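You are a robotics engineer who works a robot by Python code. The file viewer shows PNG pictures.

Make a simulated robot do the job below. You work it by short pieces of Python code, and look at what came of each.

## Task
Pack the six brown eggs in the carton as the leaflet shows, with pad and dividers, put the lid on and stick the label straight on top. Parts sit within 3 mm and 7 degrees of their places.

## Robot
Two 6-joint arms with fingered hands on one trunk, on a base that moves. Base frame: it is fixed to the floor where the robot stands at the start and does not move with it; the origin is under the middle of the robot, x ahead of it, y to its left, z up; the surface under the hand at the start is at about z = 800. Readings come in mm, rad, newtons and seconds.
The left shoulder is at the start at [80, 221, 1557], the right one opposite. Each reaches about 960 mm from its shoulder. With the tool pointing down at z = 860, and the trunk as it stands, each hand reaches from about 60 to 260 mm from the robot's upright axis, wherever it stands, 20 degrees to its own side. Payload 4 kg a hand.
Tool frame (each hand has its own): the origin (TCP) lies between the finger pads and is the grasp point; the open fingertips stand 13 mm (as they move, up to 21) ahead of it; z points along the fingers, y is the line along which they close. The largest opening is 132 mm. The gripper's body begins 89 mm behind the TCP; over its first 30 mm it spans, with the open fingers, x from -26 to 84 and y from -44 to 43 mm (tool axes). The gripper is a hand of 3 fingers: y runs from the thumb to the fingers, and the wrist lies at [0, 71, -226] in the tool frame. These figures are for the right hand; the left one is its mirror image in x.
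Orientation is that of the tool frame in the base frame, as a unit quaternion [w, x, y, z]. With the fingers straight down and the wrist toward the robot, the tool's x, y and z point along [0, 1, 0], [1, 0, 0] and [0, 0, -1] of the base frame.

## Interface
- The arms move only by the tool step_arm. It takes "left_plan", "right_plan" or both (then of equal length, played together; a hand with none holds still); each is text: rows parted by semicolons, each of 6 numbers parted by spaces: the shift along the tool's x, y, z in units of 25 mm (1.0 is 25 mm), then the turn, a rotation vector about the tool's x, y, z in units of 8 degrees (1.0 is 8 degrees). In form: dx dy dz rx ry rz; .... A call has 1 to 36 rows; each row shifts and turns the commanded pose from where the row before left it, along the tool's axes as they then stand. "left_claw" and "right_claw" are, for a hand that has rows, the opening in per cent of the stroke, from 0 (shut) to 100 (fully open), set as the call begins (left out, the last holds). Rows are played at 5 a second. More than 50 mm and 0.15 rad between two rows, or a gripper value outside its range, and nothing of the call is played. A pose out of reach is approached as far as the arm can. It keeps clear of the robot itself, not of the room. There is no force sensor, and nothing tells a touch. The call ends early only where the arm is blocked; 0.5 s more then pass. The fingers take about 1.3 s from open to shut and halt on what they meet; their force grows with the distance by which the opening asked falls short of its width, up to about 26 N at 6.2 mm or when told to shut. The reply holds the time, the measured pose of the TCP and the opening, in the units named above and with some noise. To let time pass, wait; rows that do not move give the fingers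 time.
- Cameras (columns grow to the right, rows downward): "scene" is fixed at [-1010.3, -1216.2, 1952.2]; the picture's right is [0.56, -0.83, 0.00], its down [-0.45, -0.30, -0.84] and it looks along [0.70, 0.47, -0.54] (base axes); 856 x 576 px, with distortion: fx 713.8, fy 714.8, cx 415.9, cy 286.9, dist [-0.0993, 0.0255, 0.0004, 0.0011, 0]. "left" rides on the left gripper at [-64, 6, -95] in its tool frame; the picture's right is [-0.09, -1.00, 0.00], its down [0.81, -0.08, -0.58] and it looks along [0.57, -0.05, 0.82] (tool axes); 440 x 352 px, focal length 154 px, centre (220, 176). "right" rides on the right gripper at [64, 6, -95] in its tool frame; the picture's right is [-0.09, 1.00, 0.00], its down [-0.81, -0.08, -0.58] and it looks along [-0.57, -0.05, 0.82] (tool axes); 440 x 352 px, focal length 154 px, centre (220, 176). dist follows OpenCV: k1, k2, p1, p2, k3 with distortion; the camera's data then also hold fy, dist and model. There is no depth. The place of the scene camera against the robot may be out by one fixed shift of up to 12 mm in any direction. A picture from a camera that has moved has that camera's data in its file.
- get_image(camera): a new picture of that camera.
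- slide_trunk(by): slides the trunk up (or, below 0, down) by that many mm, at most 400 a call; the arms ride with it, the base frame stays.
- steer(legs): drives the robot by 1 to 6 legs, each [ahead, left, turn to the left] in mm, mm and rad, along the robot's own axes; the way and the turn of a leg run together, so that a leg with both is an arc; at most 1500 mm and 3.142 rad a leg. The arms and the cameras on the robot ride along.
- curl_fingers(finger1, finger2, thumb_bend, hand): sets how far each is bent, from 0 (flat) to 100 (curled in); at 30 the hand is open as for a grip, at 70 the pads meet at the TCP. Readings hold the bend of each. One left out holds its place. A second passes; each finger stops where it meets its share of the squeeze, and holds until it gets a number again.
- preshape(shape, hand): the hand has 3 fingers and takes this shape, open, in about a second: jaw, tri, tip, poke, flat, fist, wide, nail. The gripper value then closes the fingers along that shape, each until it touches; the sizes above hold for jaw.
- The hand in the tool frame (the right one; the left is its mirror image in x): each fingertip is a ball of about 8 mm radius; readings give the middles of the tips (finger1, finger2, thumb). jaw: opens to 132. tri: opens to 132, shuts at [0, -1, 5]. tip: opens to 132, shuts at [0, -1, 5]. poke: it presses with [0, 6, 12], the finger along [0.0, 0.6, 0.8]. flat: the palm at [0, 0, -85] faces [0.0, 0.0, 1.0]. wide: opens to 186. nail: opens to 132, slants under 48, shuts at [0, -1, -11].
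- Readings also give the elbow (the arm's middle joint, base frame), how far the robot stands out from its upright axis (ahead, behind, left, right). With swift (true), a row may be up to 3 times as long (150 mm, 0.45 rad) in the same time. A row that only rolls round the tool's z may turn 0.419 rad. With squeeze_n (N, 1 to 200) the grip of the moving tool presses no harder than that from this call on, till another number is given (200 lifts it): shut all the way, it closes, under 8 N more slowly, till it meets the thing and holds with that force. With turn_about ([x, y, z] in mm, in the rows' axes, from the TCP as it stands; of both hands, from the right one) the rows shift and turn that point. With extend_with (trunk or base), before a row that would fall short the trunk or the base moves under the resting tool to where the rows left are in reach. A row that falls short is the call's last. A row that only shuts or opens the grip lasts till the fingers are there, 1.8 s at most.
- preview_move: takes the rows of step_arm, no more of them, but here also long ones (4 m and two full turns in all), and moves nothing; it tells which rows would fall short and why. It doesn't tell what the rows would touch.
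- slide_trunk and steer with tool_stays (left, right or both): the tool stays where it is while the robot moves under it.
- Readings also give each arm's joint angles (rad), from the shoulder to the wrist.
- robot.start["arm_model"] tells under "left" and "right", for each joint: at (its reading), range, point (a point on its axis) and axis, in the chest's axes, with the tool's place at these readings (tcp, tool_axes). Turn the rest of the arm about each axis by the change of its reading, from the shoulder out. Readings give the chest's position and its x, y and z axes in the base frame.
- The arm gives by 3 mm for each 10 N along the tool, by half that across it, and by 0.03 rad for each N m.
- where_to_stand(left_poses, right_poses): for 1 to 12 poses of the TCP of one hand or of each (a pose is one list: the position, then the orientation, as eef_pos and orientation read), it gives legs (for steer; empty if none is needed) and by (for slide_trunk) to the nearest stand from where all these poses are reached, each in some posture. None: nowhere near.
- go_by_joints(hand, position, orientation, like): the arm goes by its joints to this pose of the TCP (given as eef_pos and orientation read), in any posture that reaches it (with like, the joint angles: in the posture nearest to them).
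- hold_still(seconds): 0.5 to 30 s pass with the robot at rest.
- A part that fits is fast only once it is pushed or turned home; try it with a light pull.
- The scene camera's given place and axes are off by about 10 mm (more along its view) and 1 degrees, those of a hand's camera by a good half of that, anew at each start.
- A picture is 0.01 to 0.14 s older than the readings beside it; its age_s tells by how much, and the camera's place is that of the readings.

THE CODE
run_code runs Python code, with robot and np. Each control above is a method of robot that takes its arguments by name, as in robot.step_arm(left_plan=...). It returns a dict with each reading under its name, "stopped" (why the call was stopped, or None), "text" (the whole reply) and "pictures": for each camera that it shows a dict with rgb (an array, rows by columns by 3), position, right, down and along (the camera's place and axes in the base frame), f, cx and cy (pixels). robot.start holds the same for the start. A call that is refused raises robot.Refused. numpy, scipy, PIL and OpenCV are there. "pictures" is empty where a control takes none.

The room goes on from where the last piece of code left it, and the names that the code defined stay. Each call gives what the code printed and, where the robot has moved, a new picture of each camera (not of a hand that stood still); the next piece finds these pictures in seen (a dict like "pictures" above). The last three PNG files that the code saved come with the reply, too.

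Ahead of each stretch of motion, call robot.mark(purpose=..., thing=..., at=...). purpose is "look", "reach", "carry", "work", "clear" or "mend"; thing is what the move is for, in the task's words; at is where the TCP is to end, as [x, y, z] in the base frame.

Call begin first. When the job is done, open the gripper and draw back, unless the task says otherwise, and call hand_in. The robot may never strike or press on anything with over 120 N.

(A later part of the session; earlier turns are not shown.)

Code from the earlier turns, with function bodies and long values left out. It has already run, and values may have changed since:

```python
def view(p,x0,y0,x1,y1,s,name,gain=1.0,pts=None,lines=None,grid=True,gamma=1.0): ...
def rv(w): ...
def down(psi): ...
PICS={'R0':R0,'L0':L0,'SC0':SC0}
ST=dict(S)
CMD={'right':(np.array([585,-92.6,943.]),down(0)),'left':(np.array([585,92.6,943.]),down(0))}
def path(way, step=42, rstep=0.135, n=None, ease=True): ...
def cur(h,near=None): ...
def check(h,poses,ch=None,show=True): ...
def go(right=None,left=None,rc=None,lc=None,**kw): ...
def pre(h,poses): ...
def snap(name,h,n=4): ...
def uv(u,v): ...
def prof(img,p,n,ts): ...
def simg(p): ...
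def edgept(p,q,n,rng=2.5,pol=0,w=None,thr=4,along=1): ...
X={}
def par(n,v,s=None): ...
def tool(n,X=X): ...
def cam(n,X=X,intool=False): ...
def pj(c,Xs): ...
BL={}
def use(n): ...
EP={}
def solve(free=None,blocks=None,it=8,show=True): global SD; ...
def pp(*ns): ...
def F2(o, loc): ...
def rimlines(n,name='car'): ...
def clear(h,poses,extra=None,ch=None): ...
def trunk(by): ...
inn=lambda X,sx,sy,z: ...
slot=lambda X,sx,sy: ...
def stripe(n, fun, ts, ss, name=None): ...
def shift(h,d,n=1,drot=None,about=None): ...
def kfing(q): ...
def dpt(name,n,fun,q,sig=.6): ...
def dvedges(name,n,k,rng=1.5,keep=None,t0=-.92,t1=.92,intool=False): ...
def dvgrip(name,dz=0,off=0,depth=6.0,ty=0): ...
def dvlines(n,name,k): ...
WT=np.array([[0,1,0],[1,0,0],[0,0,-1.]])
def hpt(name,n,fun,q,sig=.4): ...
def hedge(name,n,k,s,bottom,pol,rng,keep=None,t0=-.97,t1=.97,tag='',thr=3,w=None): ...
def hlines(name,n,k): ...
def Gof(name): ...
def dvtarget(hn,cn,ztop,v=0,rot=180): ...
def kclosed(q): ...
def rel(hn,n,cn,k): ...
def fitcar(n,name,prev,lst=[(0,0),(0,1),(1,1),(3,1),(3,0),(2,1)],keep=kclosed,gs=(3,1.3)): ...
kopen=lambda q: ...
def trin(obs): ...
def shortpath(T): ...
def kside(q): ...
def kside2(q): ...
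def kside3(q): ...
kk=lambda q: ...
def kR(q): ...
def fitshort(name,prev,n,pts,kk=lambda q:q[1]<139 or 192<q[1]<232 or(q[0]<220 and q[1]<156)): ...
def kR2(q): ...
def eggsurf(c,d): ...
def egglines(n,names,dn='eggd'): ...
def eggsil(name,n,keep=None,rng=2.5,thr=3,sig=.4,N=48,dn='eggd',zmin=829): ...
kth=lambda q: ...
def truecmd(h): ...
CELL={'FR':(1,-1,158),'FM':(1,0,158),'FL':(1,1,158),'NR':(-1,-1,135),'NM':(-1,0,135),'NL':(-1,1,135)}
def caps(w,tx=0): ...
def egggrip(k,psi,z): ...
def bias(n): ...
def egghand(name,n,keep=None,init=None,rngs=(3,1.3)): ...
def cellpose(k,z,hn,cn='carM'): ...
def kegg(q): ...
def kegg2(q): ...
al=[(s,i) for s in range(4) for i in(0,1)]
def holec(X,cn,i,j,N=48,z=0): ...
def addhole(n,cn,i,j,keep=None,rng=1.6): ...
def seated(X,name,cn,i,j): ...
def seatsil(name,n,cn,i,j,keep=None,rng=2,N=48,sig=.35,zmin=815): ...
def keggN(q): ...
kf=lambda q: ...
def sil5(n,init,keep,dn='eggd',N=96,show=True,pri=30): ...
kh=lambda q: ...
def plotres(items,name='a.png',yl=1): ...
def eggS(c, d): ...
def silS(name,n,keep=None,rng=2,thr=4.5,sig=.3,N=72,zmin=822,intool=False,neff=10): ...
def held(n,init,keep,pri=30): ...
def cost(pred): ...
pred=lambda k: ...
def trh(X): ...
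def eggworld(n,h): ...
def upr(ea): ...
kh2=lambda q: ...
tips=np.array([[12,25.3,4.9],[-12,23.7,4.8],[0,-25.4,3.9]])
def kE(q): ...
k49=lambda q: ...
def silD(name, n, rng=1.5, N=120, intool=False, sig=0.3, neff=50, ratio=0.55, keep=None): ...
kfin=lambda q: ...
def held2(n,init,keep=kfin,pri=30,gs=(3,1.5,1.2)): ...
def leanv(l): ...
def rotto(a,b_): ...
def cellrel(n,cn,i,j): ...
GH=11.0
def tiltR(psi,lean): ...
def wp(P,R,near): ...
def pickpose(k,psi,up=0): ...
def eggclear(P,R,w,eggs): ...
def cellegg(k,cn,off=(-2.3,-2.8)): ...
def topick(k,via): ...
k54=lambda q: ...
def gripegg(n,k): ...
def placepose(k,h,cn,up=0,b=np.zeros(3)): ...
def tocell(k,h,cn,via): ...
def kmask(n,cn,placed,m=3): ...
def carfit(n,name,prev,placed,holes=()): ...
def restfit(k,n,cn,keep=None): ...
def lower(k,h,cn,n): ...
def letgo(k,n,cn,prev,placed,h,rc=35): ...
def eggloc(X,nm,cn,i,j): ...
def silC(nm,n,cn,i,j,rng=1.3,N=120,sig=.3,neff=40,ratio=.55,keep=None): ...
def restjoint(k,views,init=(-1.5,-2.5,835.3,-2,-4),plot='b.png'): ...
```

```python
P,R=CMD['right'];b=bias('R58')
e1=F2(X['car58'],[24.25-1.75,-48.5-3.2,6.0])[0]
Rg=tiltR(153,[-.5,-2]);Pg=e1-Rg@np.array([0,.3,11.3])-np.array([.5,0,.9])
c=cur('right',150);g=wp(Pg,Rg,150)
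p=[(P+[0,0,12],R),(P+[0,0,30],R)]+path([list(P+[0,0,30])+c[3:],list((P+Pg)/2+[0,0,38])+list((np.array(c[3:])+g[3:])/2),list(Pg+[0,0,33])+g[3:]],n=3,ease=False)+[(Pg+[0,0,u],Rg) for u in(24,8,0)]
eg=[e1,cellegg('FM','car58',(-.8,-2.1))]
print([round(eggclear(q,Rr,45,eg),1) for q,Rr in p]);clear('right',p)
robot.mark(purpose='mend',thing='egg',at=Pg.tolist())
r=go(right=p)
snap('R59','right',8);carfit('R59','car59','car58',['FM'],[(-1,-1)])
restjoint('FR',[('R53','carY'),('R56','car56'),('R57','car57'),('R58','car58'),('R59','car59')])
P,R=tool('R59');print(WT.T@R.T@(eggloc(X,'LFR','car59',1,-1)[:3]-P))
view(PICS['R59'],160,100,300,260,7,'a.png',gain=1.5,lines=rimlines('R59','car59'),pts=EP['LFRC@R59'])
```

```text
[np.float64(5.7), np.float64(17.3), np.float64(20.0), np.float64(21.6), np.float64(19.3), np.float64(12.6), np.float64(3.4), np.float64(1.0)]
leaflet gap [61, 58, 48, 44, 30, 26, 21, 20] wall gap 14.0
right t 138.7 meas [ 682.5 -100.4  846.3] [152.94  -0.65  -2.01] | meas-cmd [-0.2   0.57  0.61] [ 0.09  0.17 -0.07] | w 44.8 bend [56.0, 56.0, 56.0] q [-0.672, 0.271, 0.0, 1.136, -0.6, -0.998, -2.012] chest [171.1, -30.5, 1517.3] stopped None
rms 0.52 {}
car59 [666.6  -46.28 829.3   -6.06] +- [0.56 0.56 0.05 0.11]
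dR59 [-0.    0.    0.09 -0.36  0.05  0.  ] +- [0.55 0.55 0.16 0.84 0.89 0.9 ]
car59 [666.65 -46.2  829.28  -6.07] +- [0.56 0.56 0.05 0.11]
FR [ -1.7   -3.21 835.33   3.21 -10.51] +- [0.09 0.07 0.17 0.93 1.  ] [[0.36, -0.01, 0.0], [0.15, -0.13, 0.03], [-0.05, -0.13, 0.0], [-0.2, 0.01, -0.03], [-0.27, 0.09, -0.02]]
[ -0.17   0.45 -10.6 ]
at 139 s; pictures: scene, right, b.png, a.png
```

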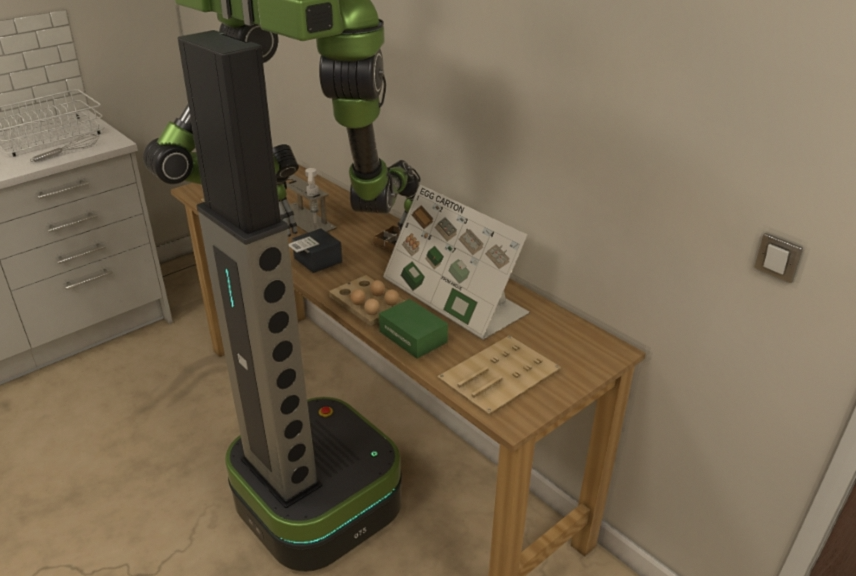

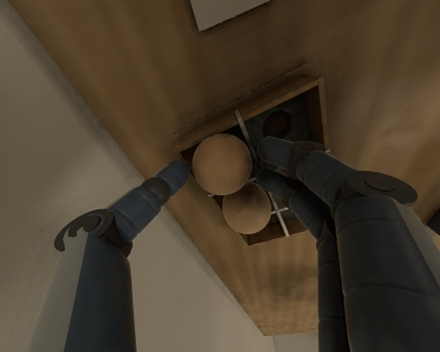

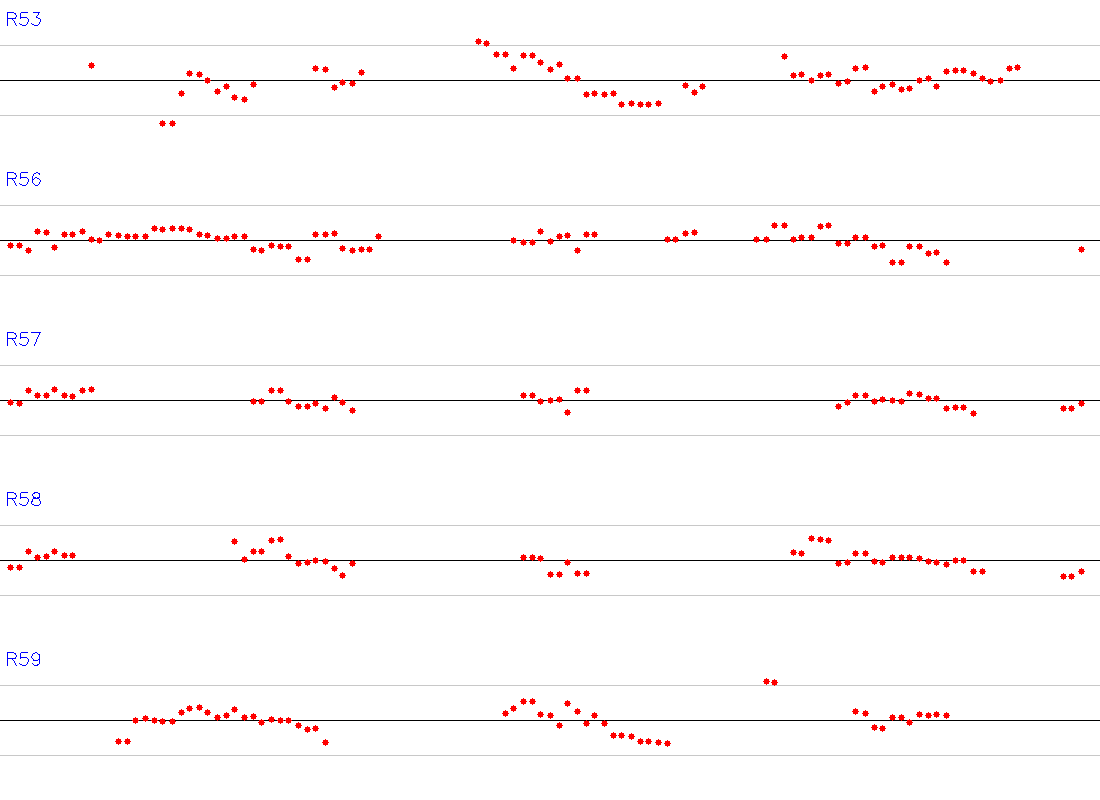

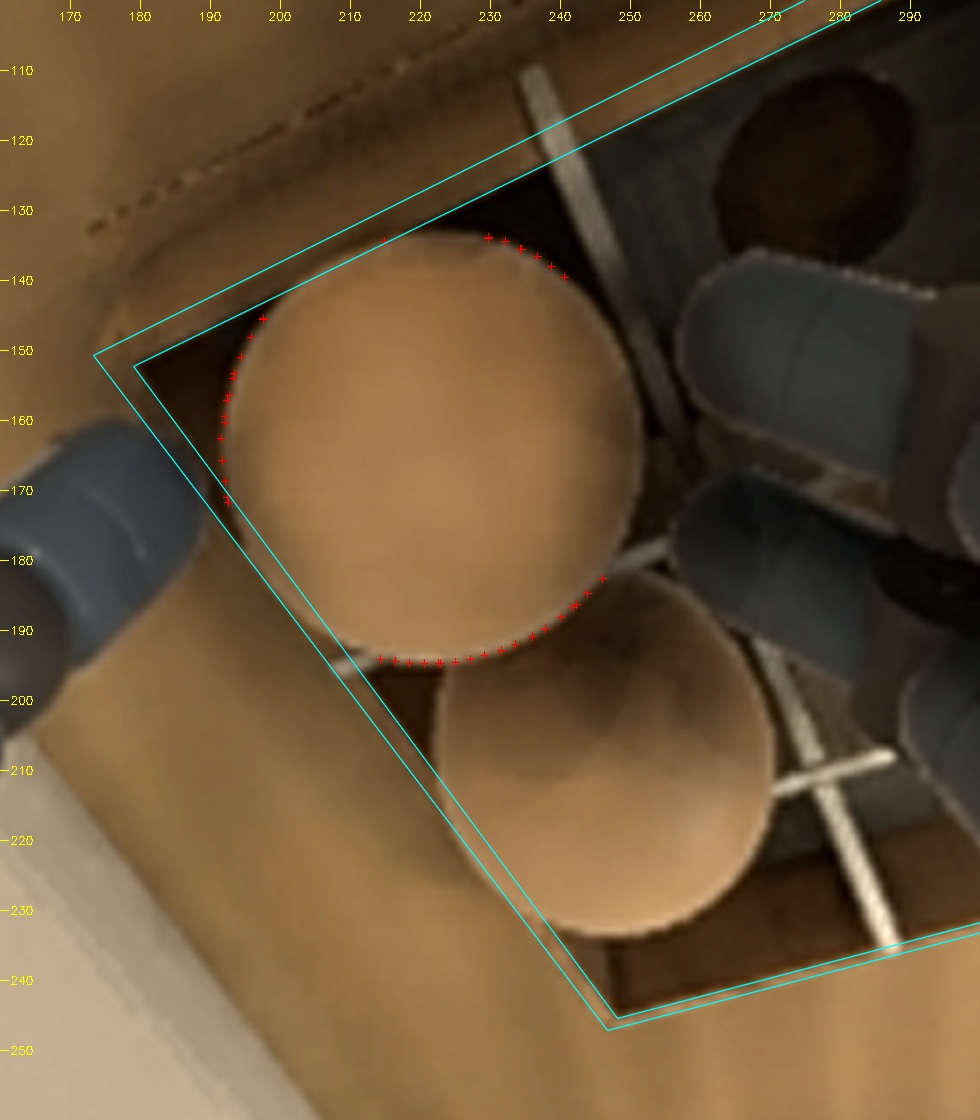

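```python
r=go(right=[CMD['right']],rc=0,squeeze_n=5)
snap('R60','right',8);use('R60')
b=bias('R59');ec=eggloc(X,'LFR','car59',1,-1)[:3];Q=rv([0,0,np.radians(X['car59'][3])])
w=rotto(Q@leanv([-1,-8.8]),Q@leanv([-.5,-1.5]));d=Q@[.9,.9,0]
p=shift('right',d,4,drot=w,about=ec-b)
p=[(p[0][0]+[0,0,1],p[0][1]),(p[1][0]+[0,0,1],p[1][1]),(p[2][0]+[0,0,.3],p[2][1]),p[3]]
for q,Rr in p: print((q+b+tips@Rr.T)[:,2]-[7.9,7.9,8.6]-829.3)
r=go(right=p)
snap('R61','right',8);carfit('R61','car61','car59',['FM'],[(-1,-1)])
plotres([held2('R60',[-.2,.45,-10.6,-6,0]),held2('R61',[-.2,.45,-10.6,-6,0])],'b.png');cellrel('R61','car61',1,-1)
view(PICS['R61'],160,100,300,260,7,'a.png',gain=1.5,lines=rimlines('R61','car61'),pts=EP['hR61S@R61'])
```

```text
right t 139.9 meas [ 682.3 -100.7  845.9] [152.84  -0.65  -2.01] | meas-cmd [-0.4   0.27  0.21] [ 0.09  0.17 -0.16] | w 33.9 bend [60.0, 60.0, 59.0] q [-0.672, 0.269, 0.0, 1.136, -0.602, -0.998, -2.012] chest [171.4, -30.4, 1517.2] stopped None
[4.74 4.94 5.15]
[4.85 4.34 5.38]
[4.26 3.02 4.89]
[4.06 2.11 4.8 ]
right t 141.1 meas [684.4 -98.2 846.2] [152.8    1.5    4.81] | meas-cmd [0.47 0.63 0.61] [ 0.28  0.07 -0.23] | w 33.5 bend [60.0, 60.0, 59.0] q [-0.721, 0.332, 0.0, 1.037, -0.714, -1.066, -1.972] chest [171.2, -30.1, 1517.3] stopped None
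rms 0.32 {}
car61 [666.87 -46.25 829.3   -6.23] +- [0.56 0.56 0.05 0.11]
dR61 [-0.    0.    0.12 -0.16  0.02  0.  ] +- [0.55 0.55 0.15 0.83 0.89 0.9 ]
car61 [666.89 -46.18 829.28  -6.27] +- [0.56 0.55 0.05 0.1 ]
R60 [  0.38   0.82  -9.8  -12.19  -7.77] [0.13 0.2  0.31 2.81 4.22] 37 0.12 world [ 682.79 -100.43  835.67] lean [  1.07 -16.27]
R61 [  0.39   0.55 -10.   -11.64  -4.82] [0.11 0.2  0.31 2.47 2.64] 50 0.14 world [683.98 -99.77 836.13] lean [-0.18 -7.53]
egg in cell [ -1.4   -2.9  836.15] lean [ 0.64 -7.51] bias [0.8  0.25 0.46]
at 141 s; pictures: scene, right, b.png, a.png
```

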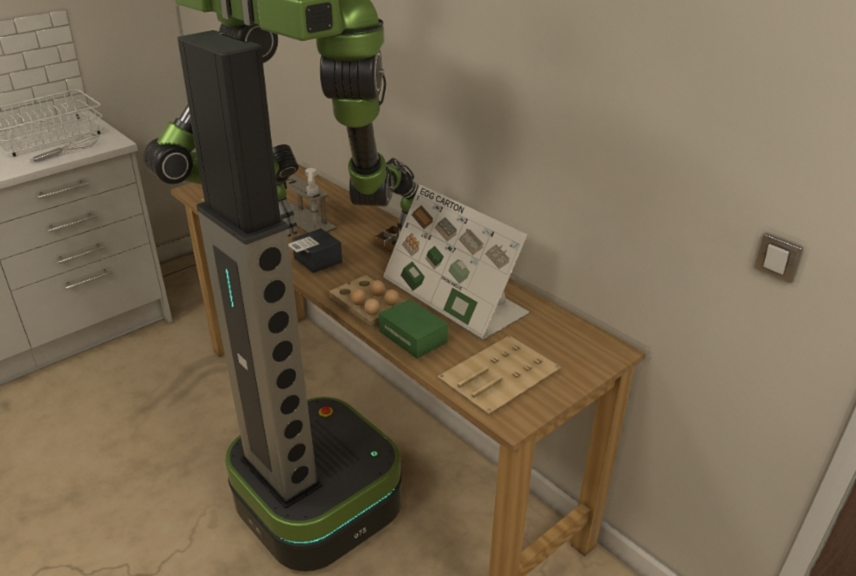

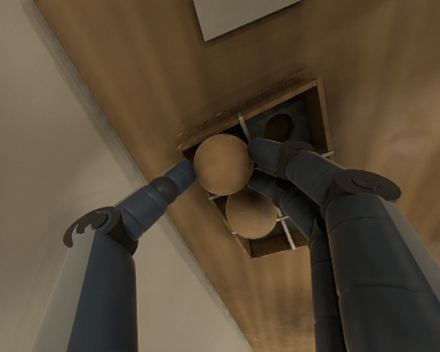

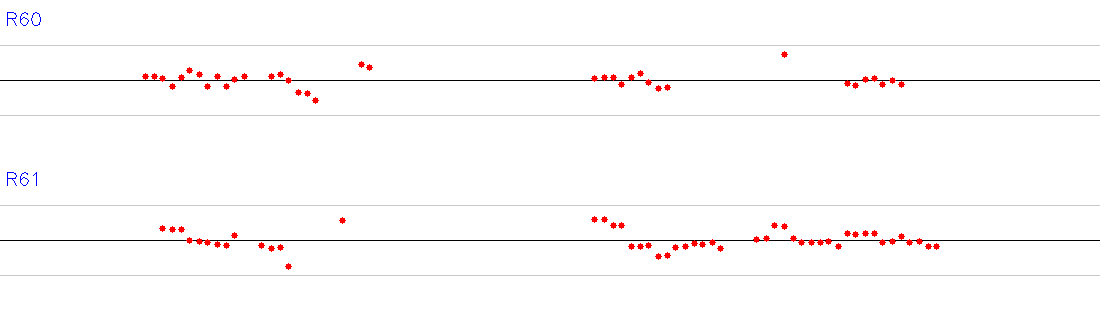

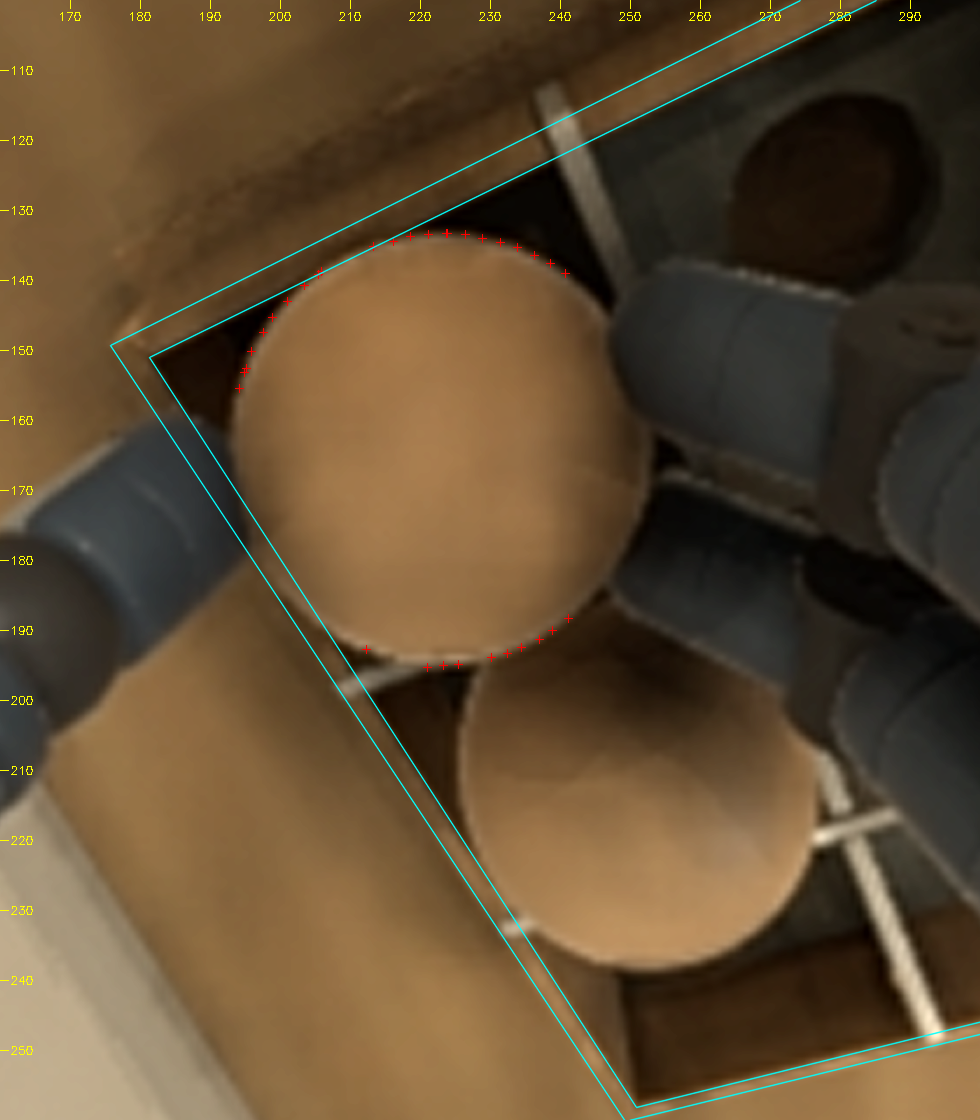

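```python
b=bias('R61');h=np.array([.39,.45,-10.4,-10.5,-3]);ec,ea=eggworld('R61',h);Q=rv([0,0,np.radians(X['car61'][3])])
print(Q.T@(ec-F2(X['car61'],[24.25,-48.5,0])[0]),np.degrees(Q.T@ea))
w=rotto(ea,Q@leanv([-.3,-2.9]));d=Q@[.9,.65,-.3]
p=shift('right',d,2,drot=w,about=ec-b);print(w)
for q,Rr in p: print((q+b+tips@Rr.T)[:,2]-[7.9,7.9,8.6]-829.3)
r=go(right=p)
snap('R62','right',8);carfit('R62','car62','car61',['FM'],[(-1,-1)])
plotres([held2('R62',h)],'b.png');cellrel('R62','car62',1,-1);X['hR62'][:]=h;cellrel('R62','car62',1,-1)
view(PICS['R62'],160,100,300,260,7,'a.png',gain=1.5,lines=rimlines('R62','car62'),pts=EP['hR62S@R62'])
```

```text
[-1.37 -2.84  6.43] [-0.64 -5.8  57.  ]
[-2.85  0.66  0.  ]
[4.25 1.71 4.99]
[4.21 1.09 4.97]
right t 142.2 meas [685.1 -97.3 845.8] [153.01   2.31   7.87] | meas-cmd [0.09 0.47 0.59] [ 0.03  0.07 -0.12] | w 33.5 bend [60.0, 60.0, 59.0] q [-0.742, 0.365, 0.0, 0.979, -0.756, -1.093, -1.957] chest [171.1, -29.8, 1517.3] stopped None
rms 0.44 {}
car62 [666.15 -46.57 829.3   -6.17] +- [0.56 0.56 0.05 0.1 ]
dR62 [ 0.    0.   -0.47 -0.07  0.01 -0.  ] +- [0.55 0.55 0.14 0.84 0.89 0.9 ]
car62 [666.16 -46.52 829.3   -6.21] +- [0.56 0.55 0.05 0.1 ]
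R62 [  0.35   0.36 -10.1   -9.43  -5.77] [0.11 0.21 0.29 2.11 2.23] 46 0.12 world [683.87 -98.97 836.02] lean [ 2.36 -2.98]
egg in cell [ -0.97  -1.72 836.02] lean [ 2.67 -2.71] bias [-0.4   0.37  0.77]
egg in cell [ -1.04  -1.83 835.74] lean [-0.28 -2.71] bias [-0.4   0.37  0.77]
at 142 s; pictures: scene, b.png, a.png
```

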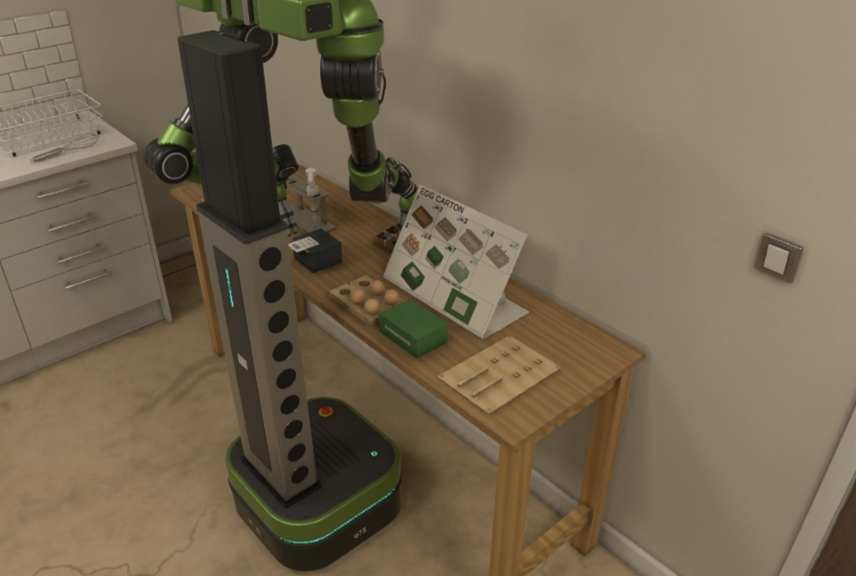

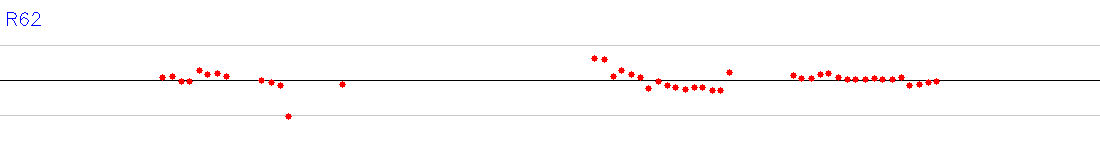

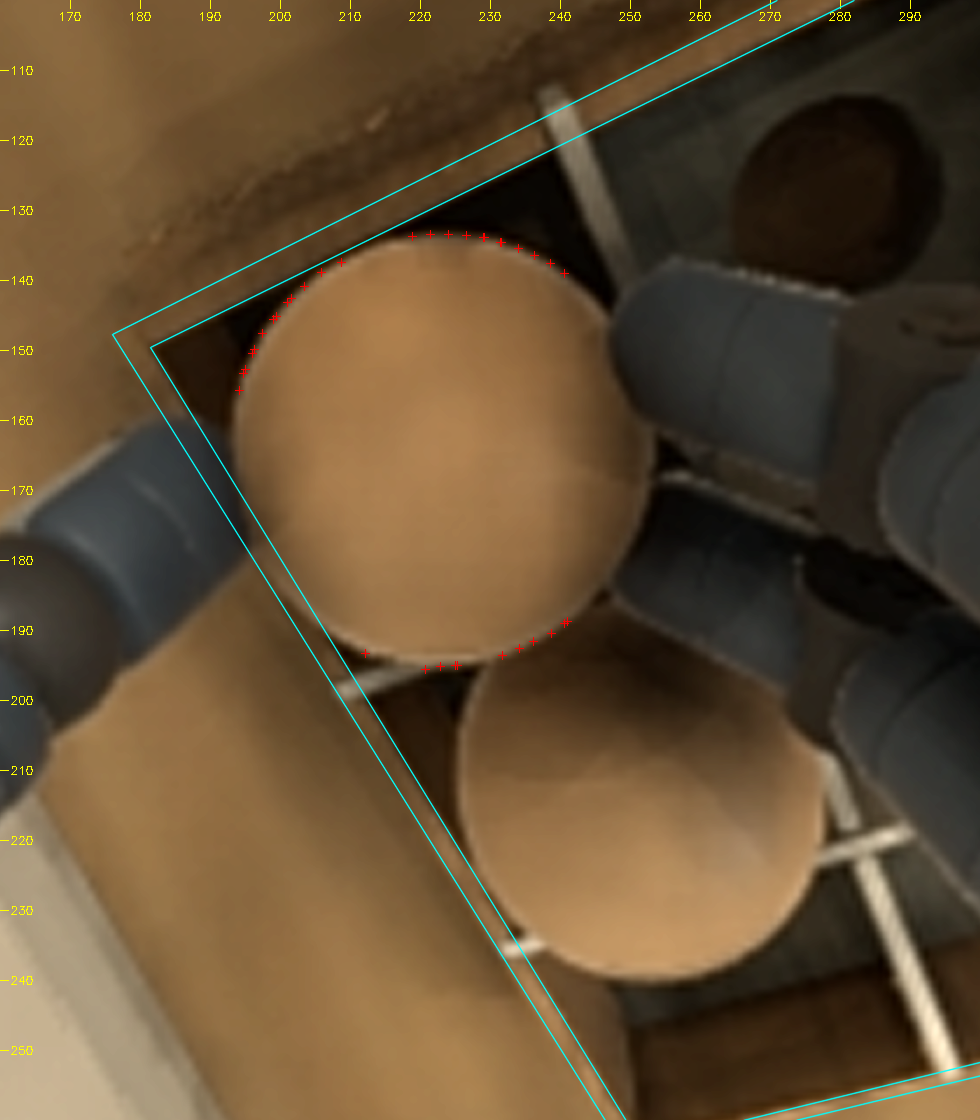

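```python
letgo('FR','R63','car63','car62',['FM'],h)
restjoint('FM',[('R58','car58'),('R59','car59'),('R61','car61'),('R63','car63')],init=(-.8,-2.1,835.4,-1,-2))
```

```text
right t 143.8 meas [685.1 -97.6 845.6] [153.01   2.31   7.87] | meas-cmd [0.09 0.17 0.39] [ 0.03  0.07 -0.12] | w 46.7 bend [56.0, 56.0, 56.0] q [-0.742, 0.365, 0.0, 0.979, -0.757, -1.093, -1.957] chest [171.3, -30.2, 1517.3] stopped None
rms 0.59 {}
car63 [665.15 -45.44 829.3   -5.96] +- [0.56 0.56 0.05 0.1 ]
dR63 [-0.    0.    0.13 -0.93  0.2   0.  ] +- [0.55 0.55 0.15 0.85 0.89 0.9 ]
egg in cell [ -4.76  -4.01 836.1 ] lean [-2.62 -5.18] bias [-0.29  0.06  1.13]
FM [ -2.33  -2.79 837.28 -14.52 -35.23] +- [0.16 0.32 0.3  4.65 4.27] [[-0.85, 0.5, 0.02], [-1.21, 0.22, -0.0], [1.17, -0.37, 0.0], [0.95, -0.27, 0.09]]
at 144 s; pictures: scene, right, a.png, b.png
```

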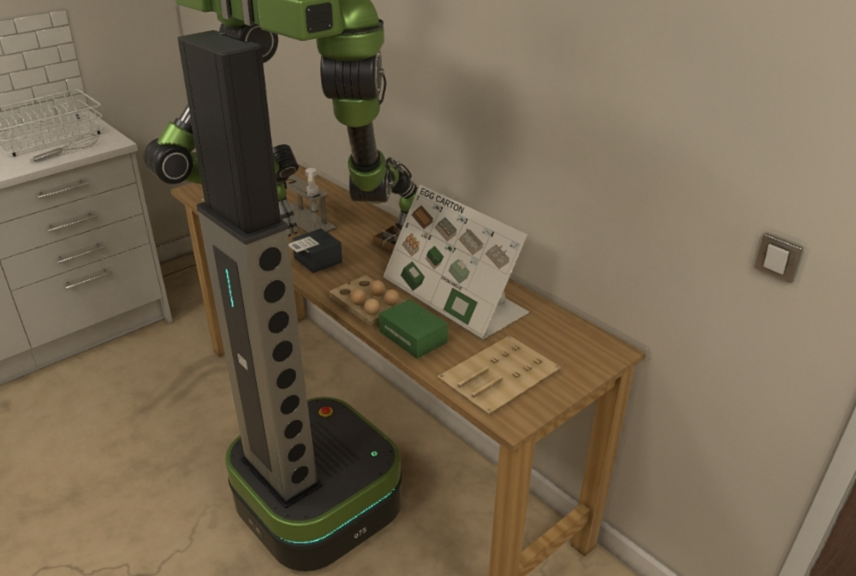

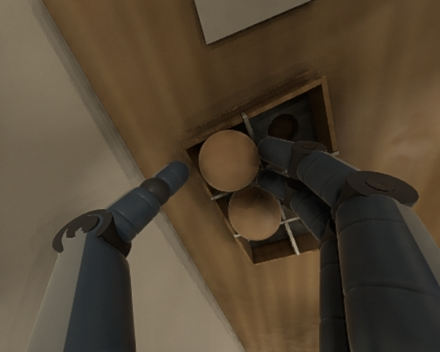

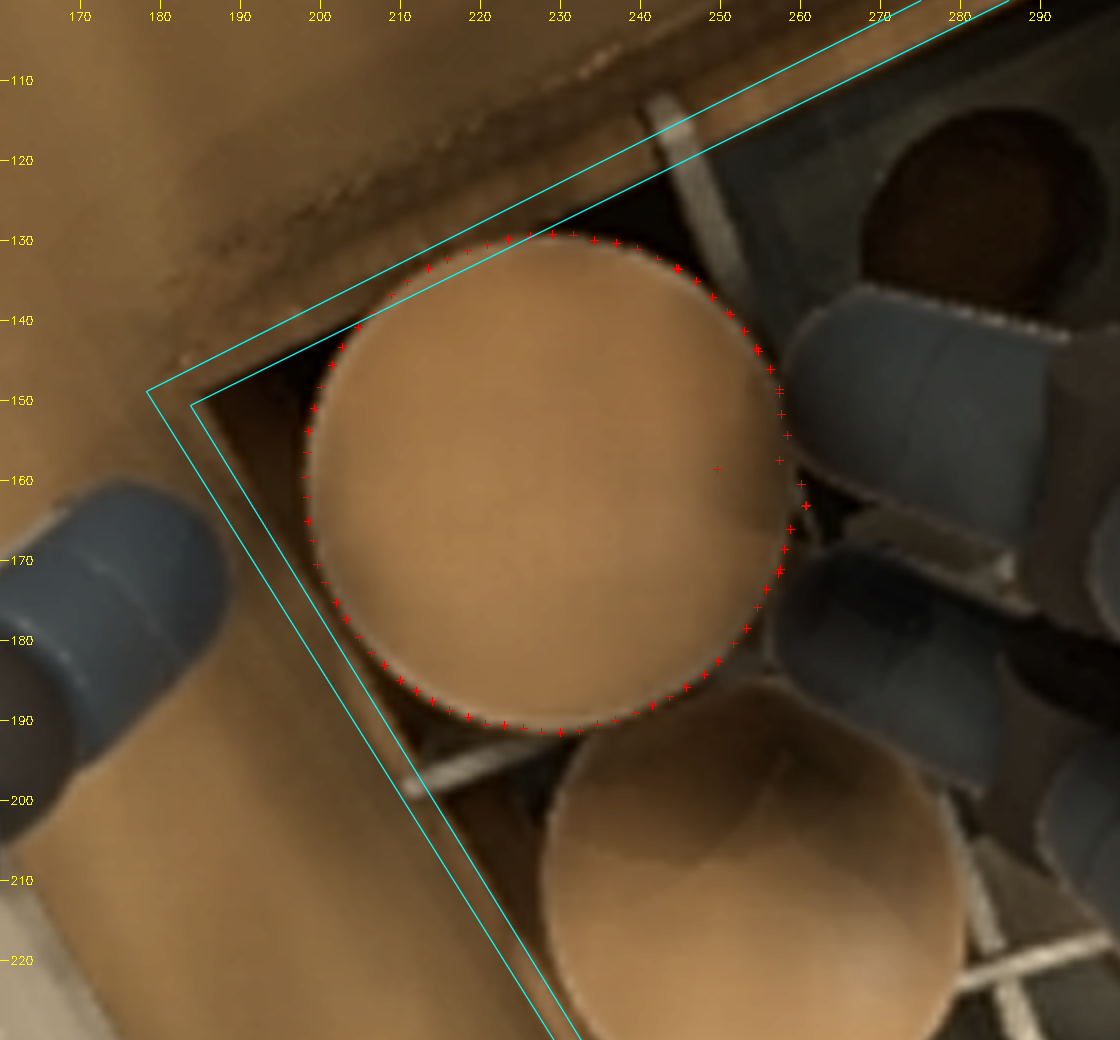

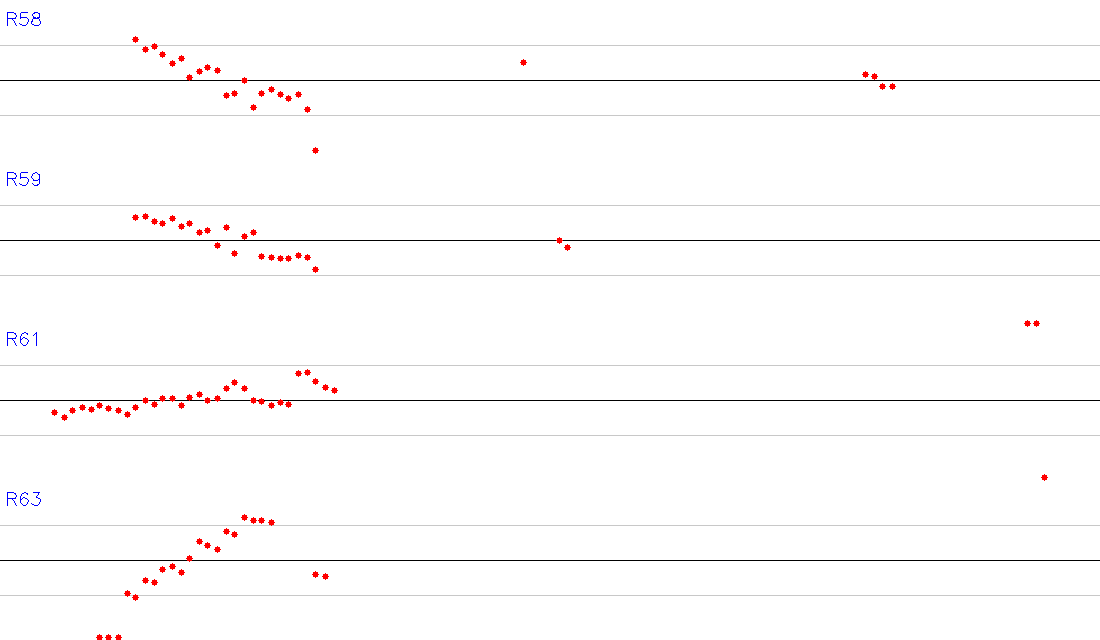

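```python
X['car63'][:2]+=[-1,.5];X['dR63'][:]=0
fitcar('R63','car63b','car63',lst=al,keep=kmask('R63','car63',['FM']),gs=(2.5,1.5,1.2))
addhole('R63','car63b',-1,-1,keep=lambda q:q[1]<134);solve(['dR63','car63b'],show=False);pp('car63b')
plotres([held2('R63',X['hR63'],lambda q:q[0]<250)],'b.png');cellrel('R63','car63b',1,-1)
for n,cn in(('R59','car59'),('R61','car61'),('R62','car62'),('R63','car63b')):
    nm='q'+n;par(nm,[-1.5,-2.2,835.4,-3,-3],[5,5,.05,.1,.1])
    for g in(4,2,1.3):
        o,a=silC(nm,n,cn,1,0,rng=g,ratio=.75,keep=lambda q:q[1]>200);solve([nm],show=False)
    print(n,'FM at',X[nm][:2],len(a[1]))
view(PICS['R63'],160,60,350,280,5,'a.png',gain=1.6,lines=rimlines('R63','car63b'),pts=EP['qR63C@R63'])
```

```text
rms 0.59 {}
car63b [663.33 -45.02 829.35  -6.69] +- [0.11 0.1  0.05 0.1 ]
dR63 [-0.97  0.56 -0.07 -1.13  0.38 -0.07] +- [0.09 0.08 0.11 0.8  0.88 0.78]
car63b [663.32 -45.02 829.34  -6.7 ] +- [0.1  0.09 0.05 0.09]
R63 [  4.48   2.9  -10.57 -12.83  -1.67] [0.09 0.14 0.31 4.55 4.16] 63 0.17 world [678.15 -99.15 835.89] lean [-2.79 -4.1 ]
egg in cell [ -3.2   -3.53 835.85] lean [-2.29 -4.4 ] bias [-1.27  0.63  0.92]
R59 FM at [-0.69 -1.56] 45
R61 FM at [-3.36 -1.81] 43
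R62 FM at [-3.49 -1.93] 45
R63 FM at [-3.27 -1.8 ] 47
at 144 s; pictures: b.png, a.png
```

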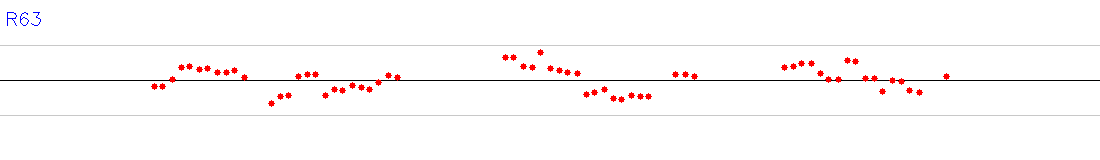

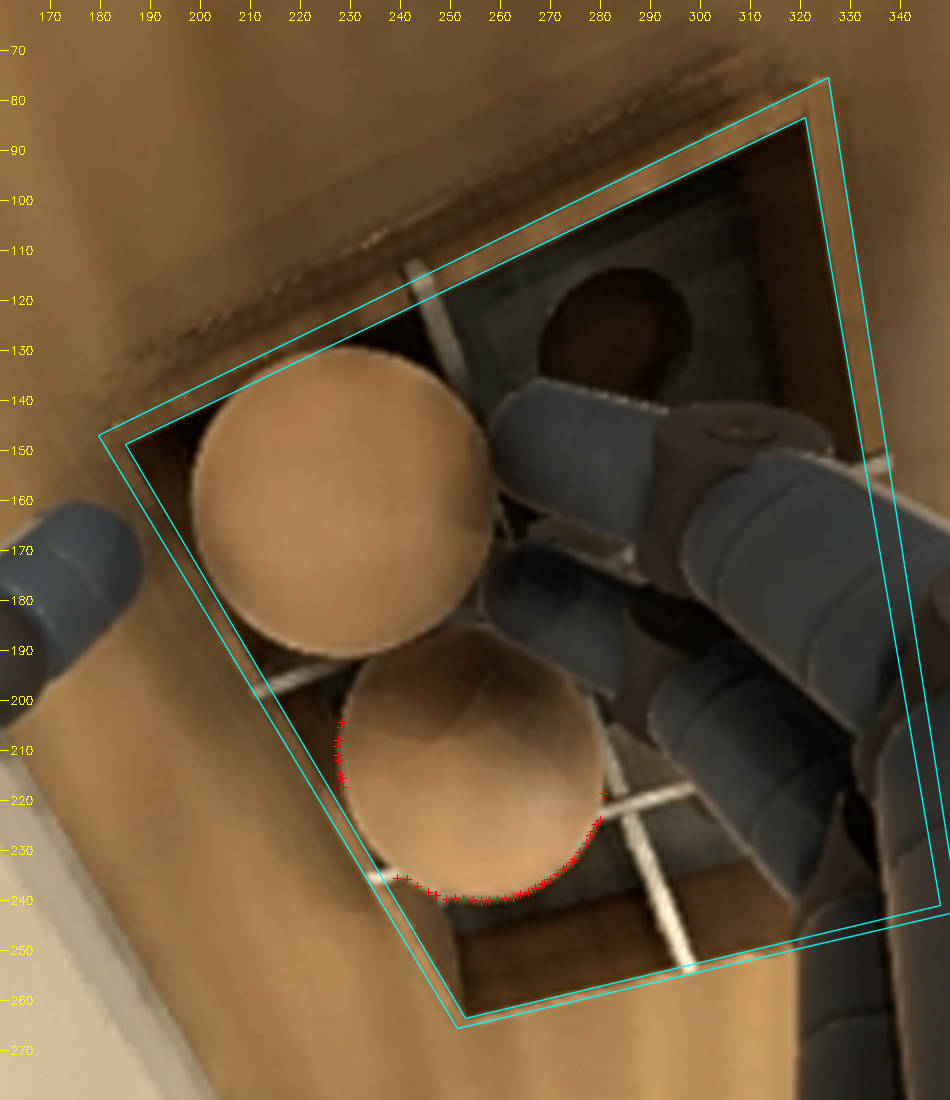

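```python
for k in [k for k in BL if 'C@' in k or k[0] in 'hrt' and ('S@' in k or k.startswith('t5')) and not k.startswith('hole')]: BL.pop(k)
p=topick('eF1',[uv(600,125)+[905,148,0,0],uv(480,75)+[910,138,0,0],uv(425,-5)+[908,128,0,0]])
eg=[X[j+'w'][:3] for j in('eF1','eN1','eF2','eN2')]
print(len(p),np.round([q[0] for q in p]).tolist(),[round(eggclear(q,Rr,48,eg),1) for q,Rr in p[-6:]]);clear('right',p);check('right',p);pre('right',p)
```

```text
16 [[685.0, -98.0, 859.0], [685.0, -98.0, 883.0], [679.0, -91.0, 893.0], [654.0, -59.0, 902.0], [622.0, -30.0, 904.0], [578.0, -30.0, 907.0], [534.0, -36.0, 909.0], [491.0, -45.0, 910.0], [453.0, -65.0, 910.0], [423.0, -97.0, 909.0], [394.0, -130.0, 906.0], [370.0, -165.0, 898.0], [362.0, -178.0, 895.0], [364.0, -177.0, 875.0], [366.0, -176.0, 857.0], [367.0, -176.0, 849.0]] [np.float64(49.6), np.float64(31.1), np.float64(31.7), np.float64(15.8), np.float64(5.4), np.float64(2.9)]
leaflet gap [53, 42, 33, 19, 35, 50, 58, 44, 46, 63, 80, 94, 97, 86, 75, 71] wall gap 13.0
right 16 0.89/5 0.83/5 0.82/5 0.76/5 0.67/5 0.57/5 0.48/5 0.39/5 0.31/5 0.27/5 0.25/5 0.32/5 0.35/5 0.40/5 0.43/5 0.45/5 [-1.11 -0.51  0.    1.9  -0.69 -1.56 -1.12]
every row is in reach
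right fingertips at the last pose, as now bent (base frame): [[342.0, -155.0, 843.0], [362.0, -143.0, 846.0], [384.0, -203.0, 846.0]]
at 144 s; pictures: scene
```

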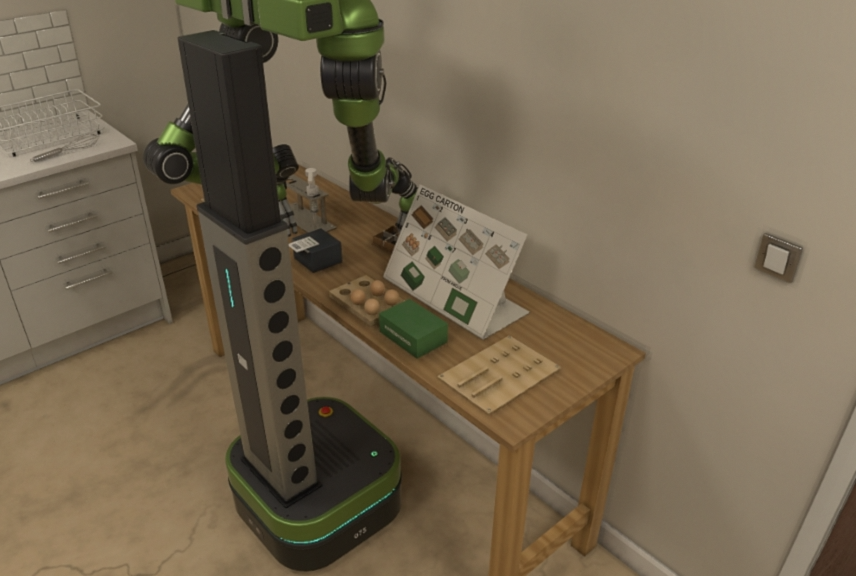

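```python
def reachegg(p,n):
    robot.mark(purpose='reach',thing='egg',at=p[-1][0].tolist())
    r=go(right=p)
    snap(n,'right',8);use(n)
    nm='h'+n;par(nm,[0,0,-11,-1,0],[10,10,.6,2,2])
    for g in(4,2,1.2):
        a=silS(nm,n,rng=g,N=96,intool=True,neff=60,sig=.3);solve([nm],show=False)
    print(X[nm],SD[nm],len(a[0]),eggworld(n,X[nm]),bias(n))
    view(PICS[n],160,100,300,230,7,'a.png',gain=1.2,pts=EP[nm+'S@'+n])
reachegg(p,'R64')
```

```text
right t 148.3 meas [ 367.3 -175.7  850.6] [119.96   0.06  -6.87] | meas-cmd [0.31 0.18 1.27] [ 0.18  0.24 -0.02] | w 46.6 bend [56.0, 56.0, 56.0] q [-1.121, -0.506, 0.0, 1.902, -0.691, -1.566, -1.122] chest [168.9, -31.5, 1517.6] stopped None
[ -0.01   0.11 -12.11  -4.65   1.7 ] [0.04 0.13 0.18 1.07 1.13] 72 (array([ 368.6 , -175.28,  839.01]), array([-0.19, -0.07,  0.98])) [ 0.43 -0.05  1.72]
at 148 s; pictures: scene, right, a.png
```

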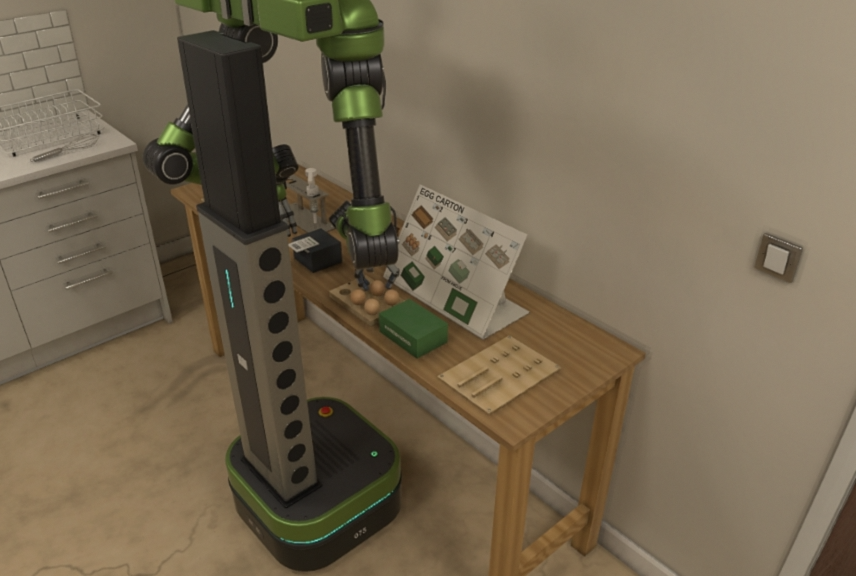

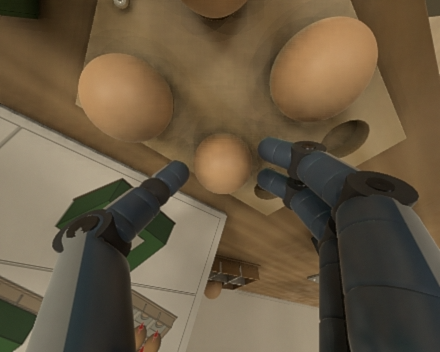

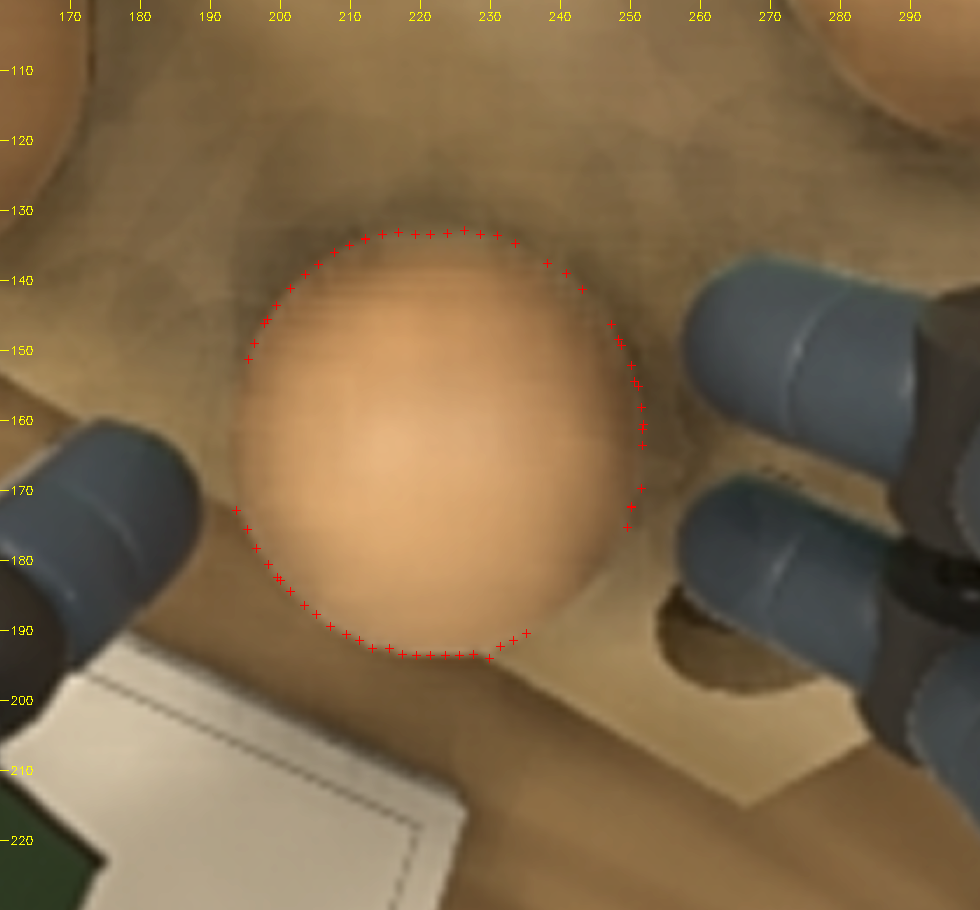

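```python
def gripegg(n):
    h=X['h'+n];P,R=CMD['right'];d=R@WT@np.array([h[0]-.1,h[1],h[2]+11.2])
    r=go(right=shift('right',d,1),rc=0,squeeze_n=6);print(ST['right_fingertips'])
gripegg('R64')
OFFS={'FL':(-2.4,-1.7),'NR':(-1.8,-1.9),'NM':(-1.8,-1.6),'NL':(-1.8,-1.7)};LT=np.array([-1.8,-1.8])
OFF=np.array(OFFS['FL']);X['hB']=np.array([.5,.4,-11.3,-1.5,1.5])
p=tocell('FL',X['hB'],'car63b',[uv(425,-5)+[916,128,0,0],uv(480,85)+[917,140,0,0],uv(600,150)+[915,150,0,0]])
print(len(p),np.round([q[0] for q in p]).tolist());clear('right',p);check('right',p)
def carryegg(p,k,n,cn):
    robot.mark(purpose='carry',thing='egg',at=placepose(k,X['hB'],cn)[0].tolist())
    r=go(right=p)
    snap(n,'right',8);use(n)
    view(PICS[n],100,0,380,240,4,'a.png',gain=1.5,lines=rimlines(n,cn))
if ST['right_gripper_width']>29: carryegg(p,'FL','R65','car63b')
```

```text
right t 149.9 meas [ 367.2 -176.5  850.4] [119.96   0.06  -6.87] | meas-cmd [ 0.15 -0.52  1.99] [ 0.18  0.24 -0.02] | w 32.2 bend [61.0, 61.0, 60.0] q [-1.122, -0.506, 0.0, 1.899, -0.693, -1.564, -1.119] chest [168.9, -31.5, 1517.7] stopped None
[[11.9, 23.2, 5.3], [-11.5, 22.9, 5.0], [0.3, -26.3, 3.8]]
14 [[366.0, -177.0, 858.0], [364.0, -178.0, 880.0], [370.0, -175.0, 899.0], [391.0, -146.0, 913.0], [410.0, -111.0, 916.0], [435.0, -79.0, 917.0], [464.0, -51.0, 917.0], [499.0, -31.0, 917.0], [538.0, -18.0, 917.0], [577.0, -9.0, 916.0], [617.0, -4.0, 915.0], [657.0, -2.0, 914.0], [691.0, -1.0, 903.0], [691.0, -1.0, 889.0]]
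leaflet gap [76, 89, 93, 86, 75, 59, 51, 58, 77, 69, 61, 67, 84, 87] wall gap 30.0
right 14 0.43/5 0.39/5 0.35/5 0.28/5 0.24/5 0.27/5 0.33/5 0.40/5 0.48/5 0.56/5 0.64/5 0.73/5 0.83/5 0.87/5 [-0.84  0.44  0.    1.   -0.65 -1.13 -1.9 ]
right t 154.0 meas [690.9  -1.3 887.2] [153.19  -0.64  -0.93] | meas-cmd [-0.21 -0.16 -1.4 ] [ 0.21  0.14 -0.14] | w 33.1 bend [61.0, 61.0, 59.0] q [-0.841, 0.424, 0.0, 1.03, -0.644, -1.147, -1.899] chest [169.5, -30.4, 1517.4] stopped None
at 154 s; pictures: scene, right, a.png
```

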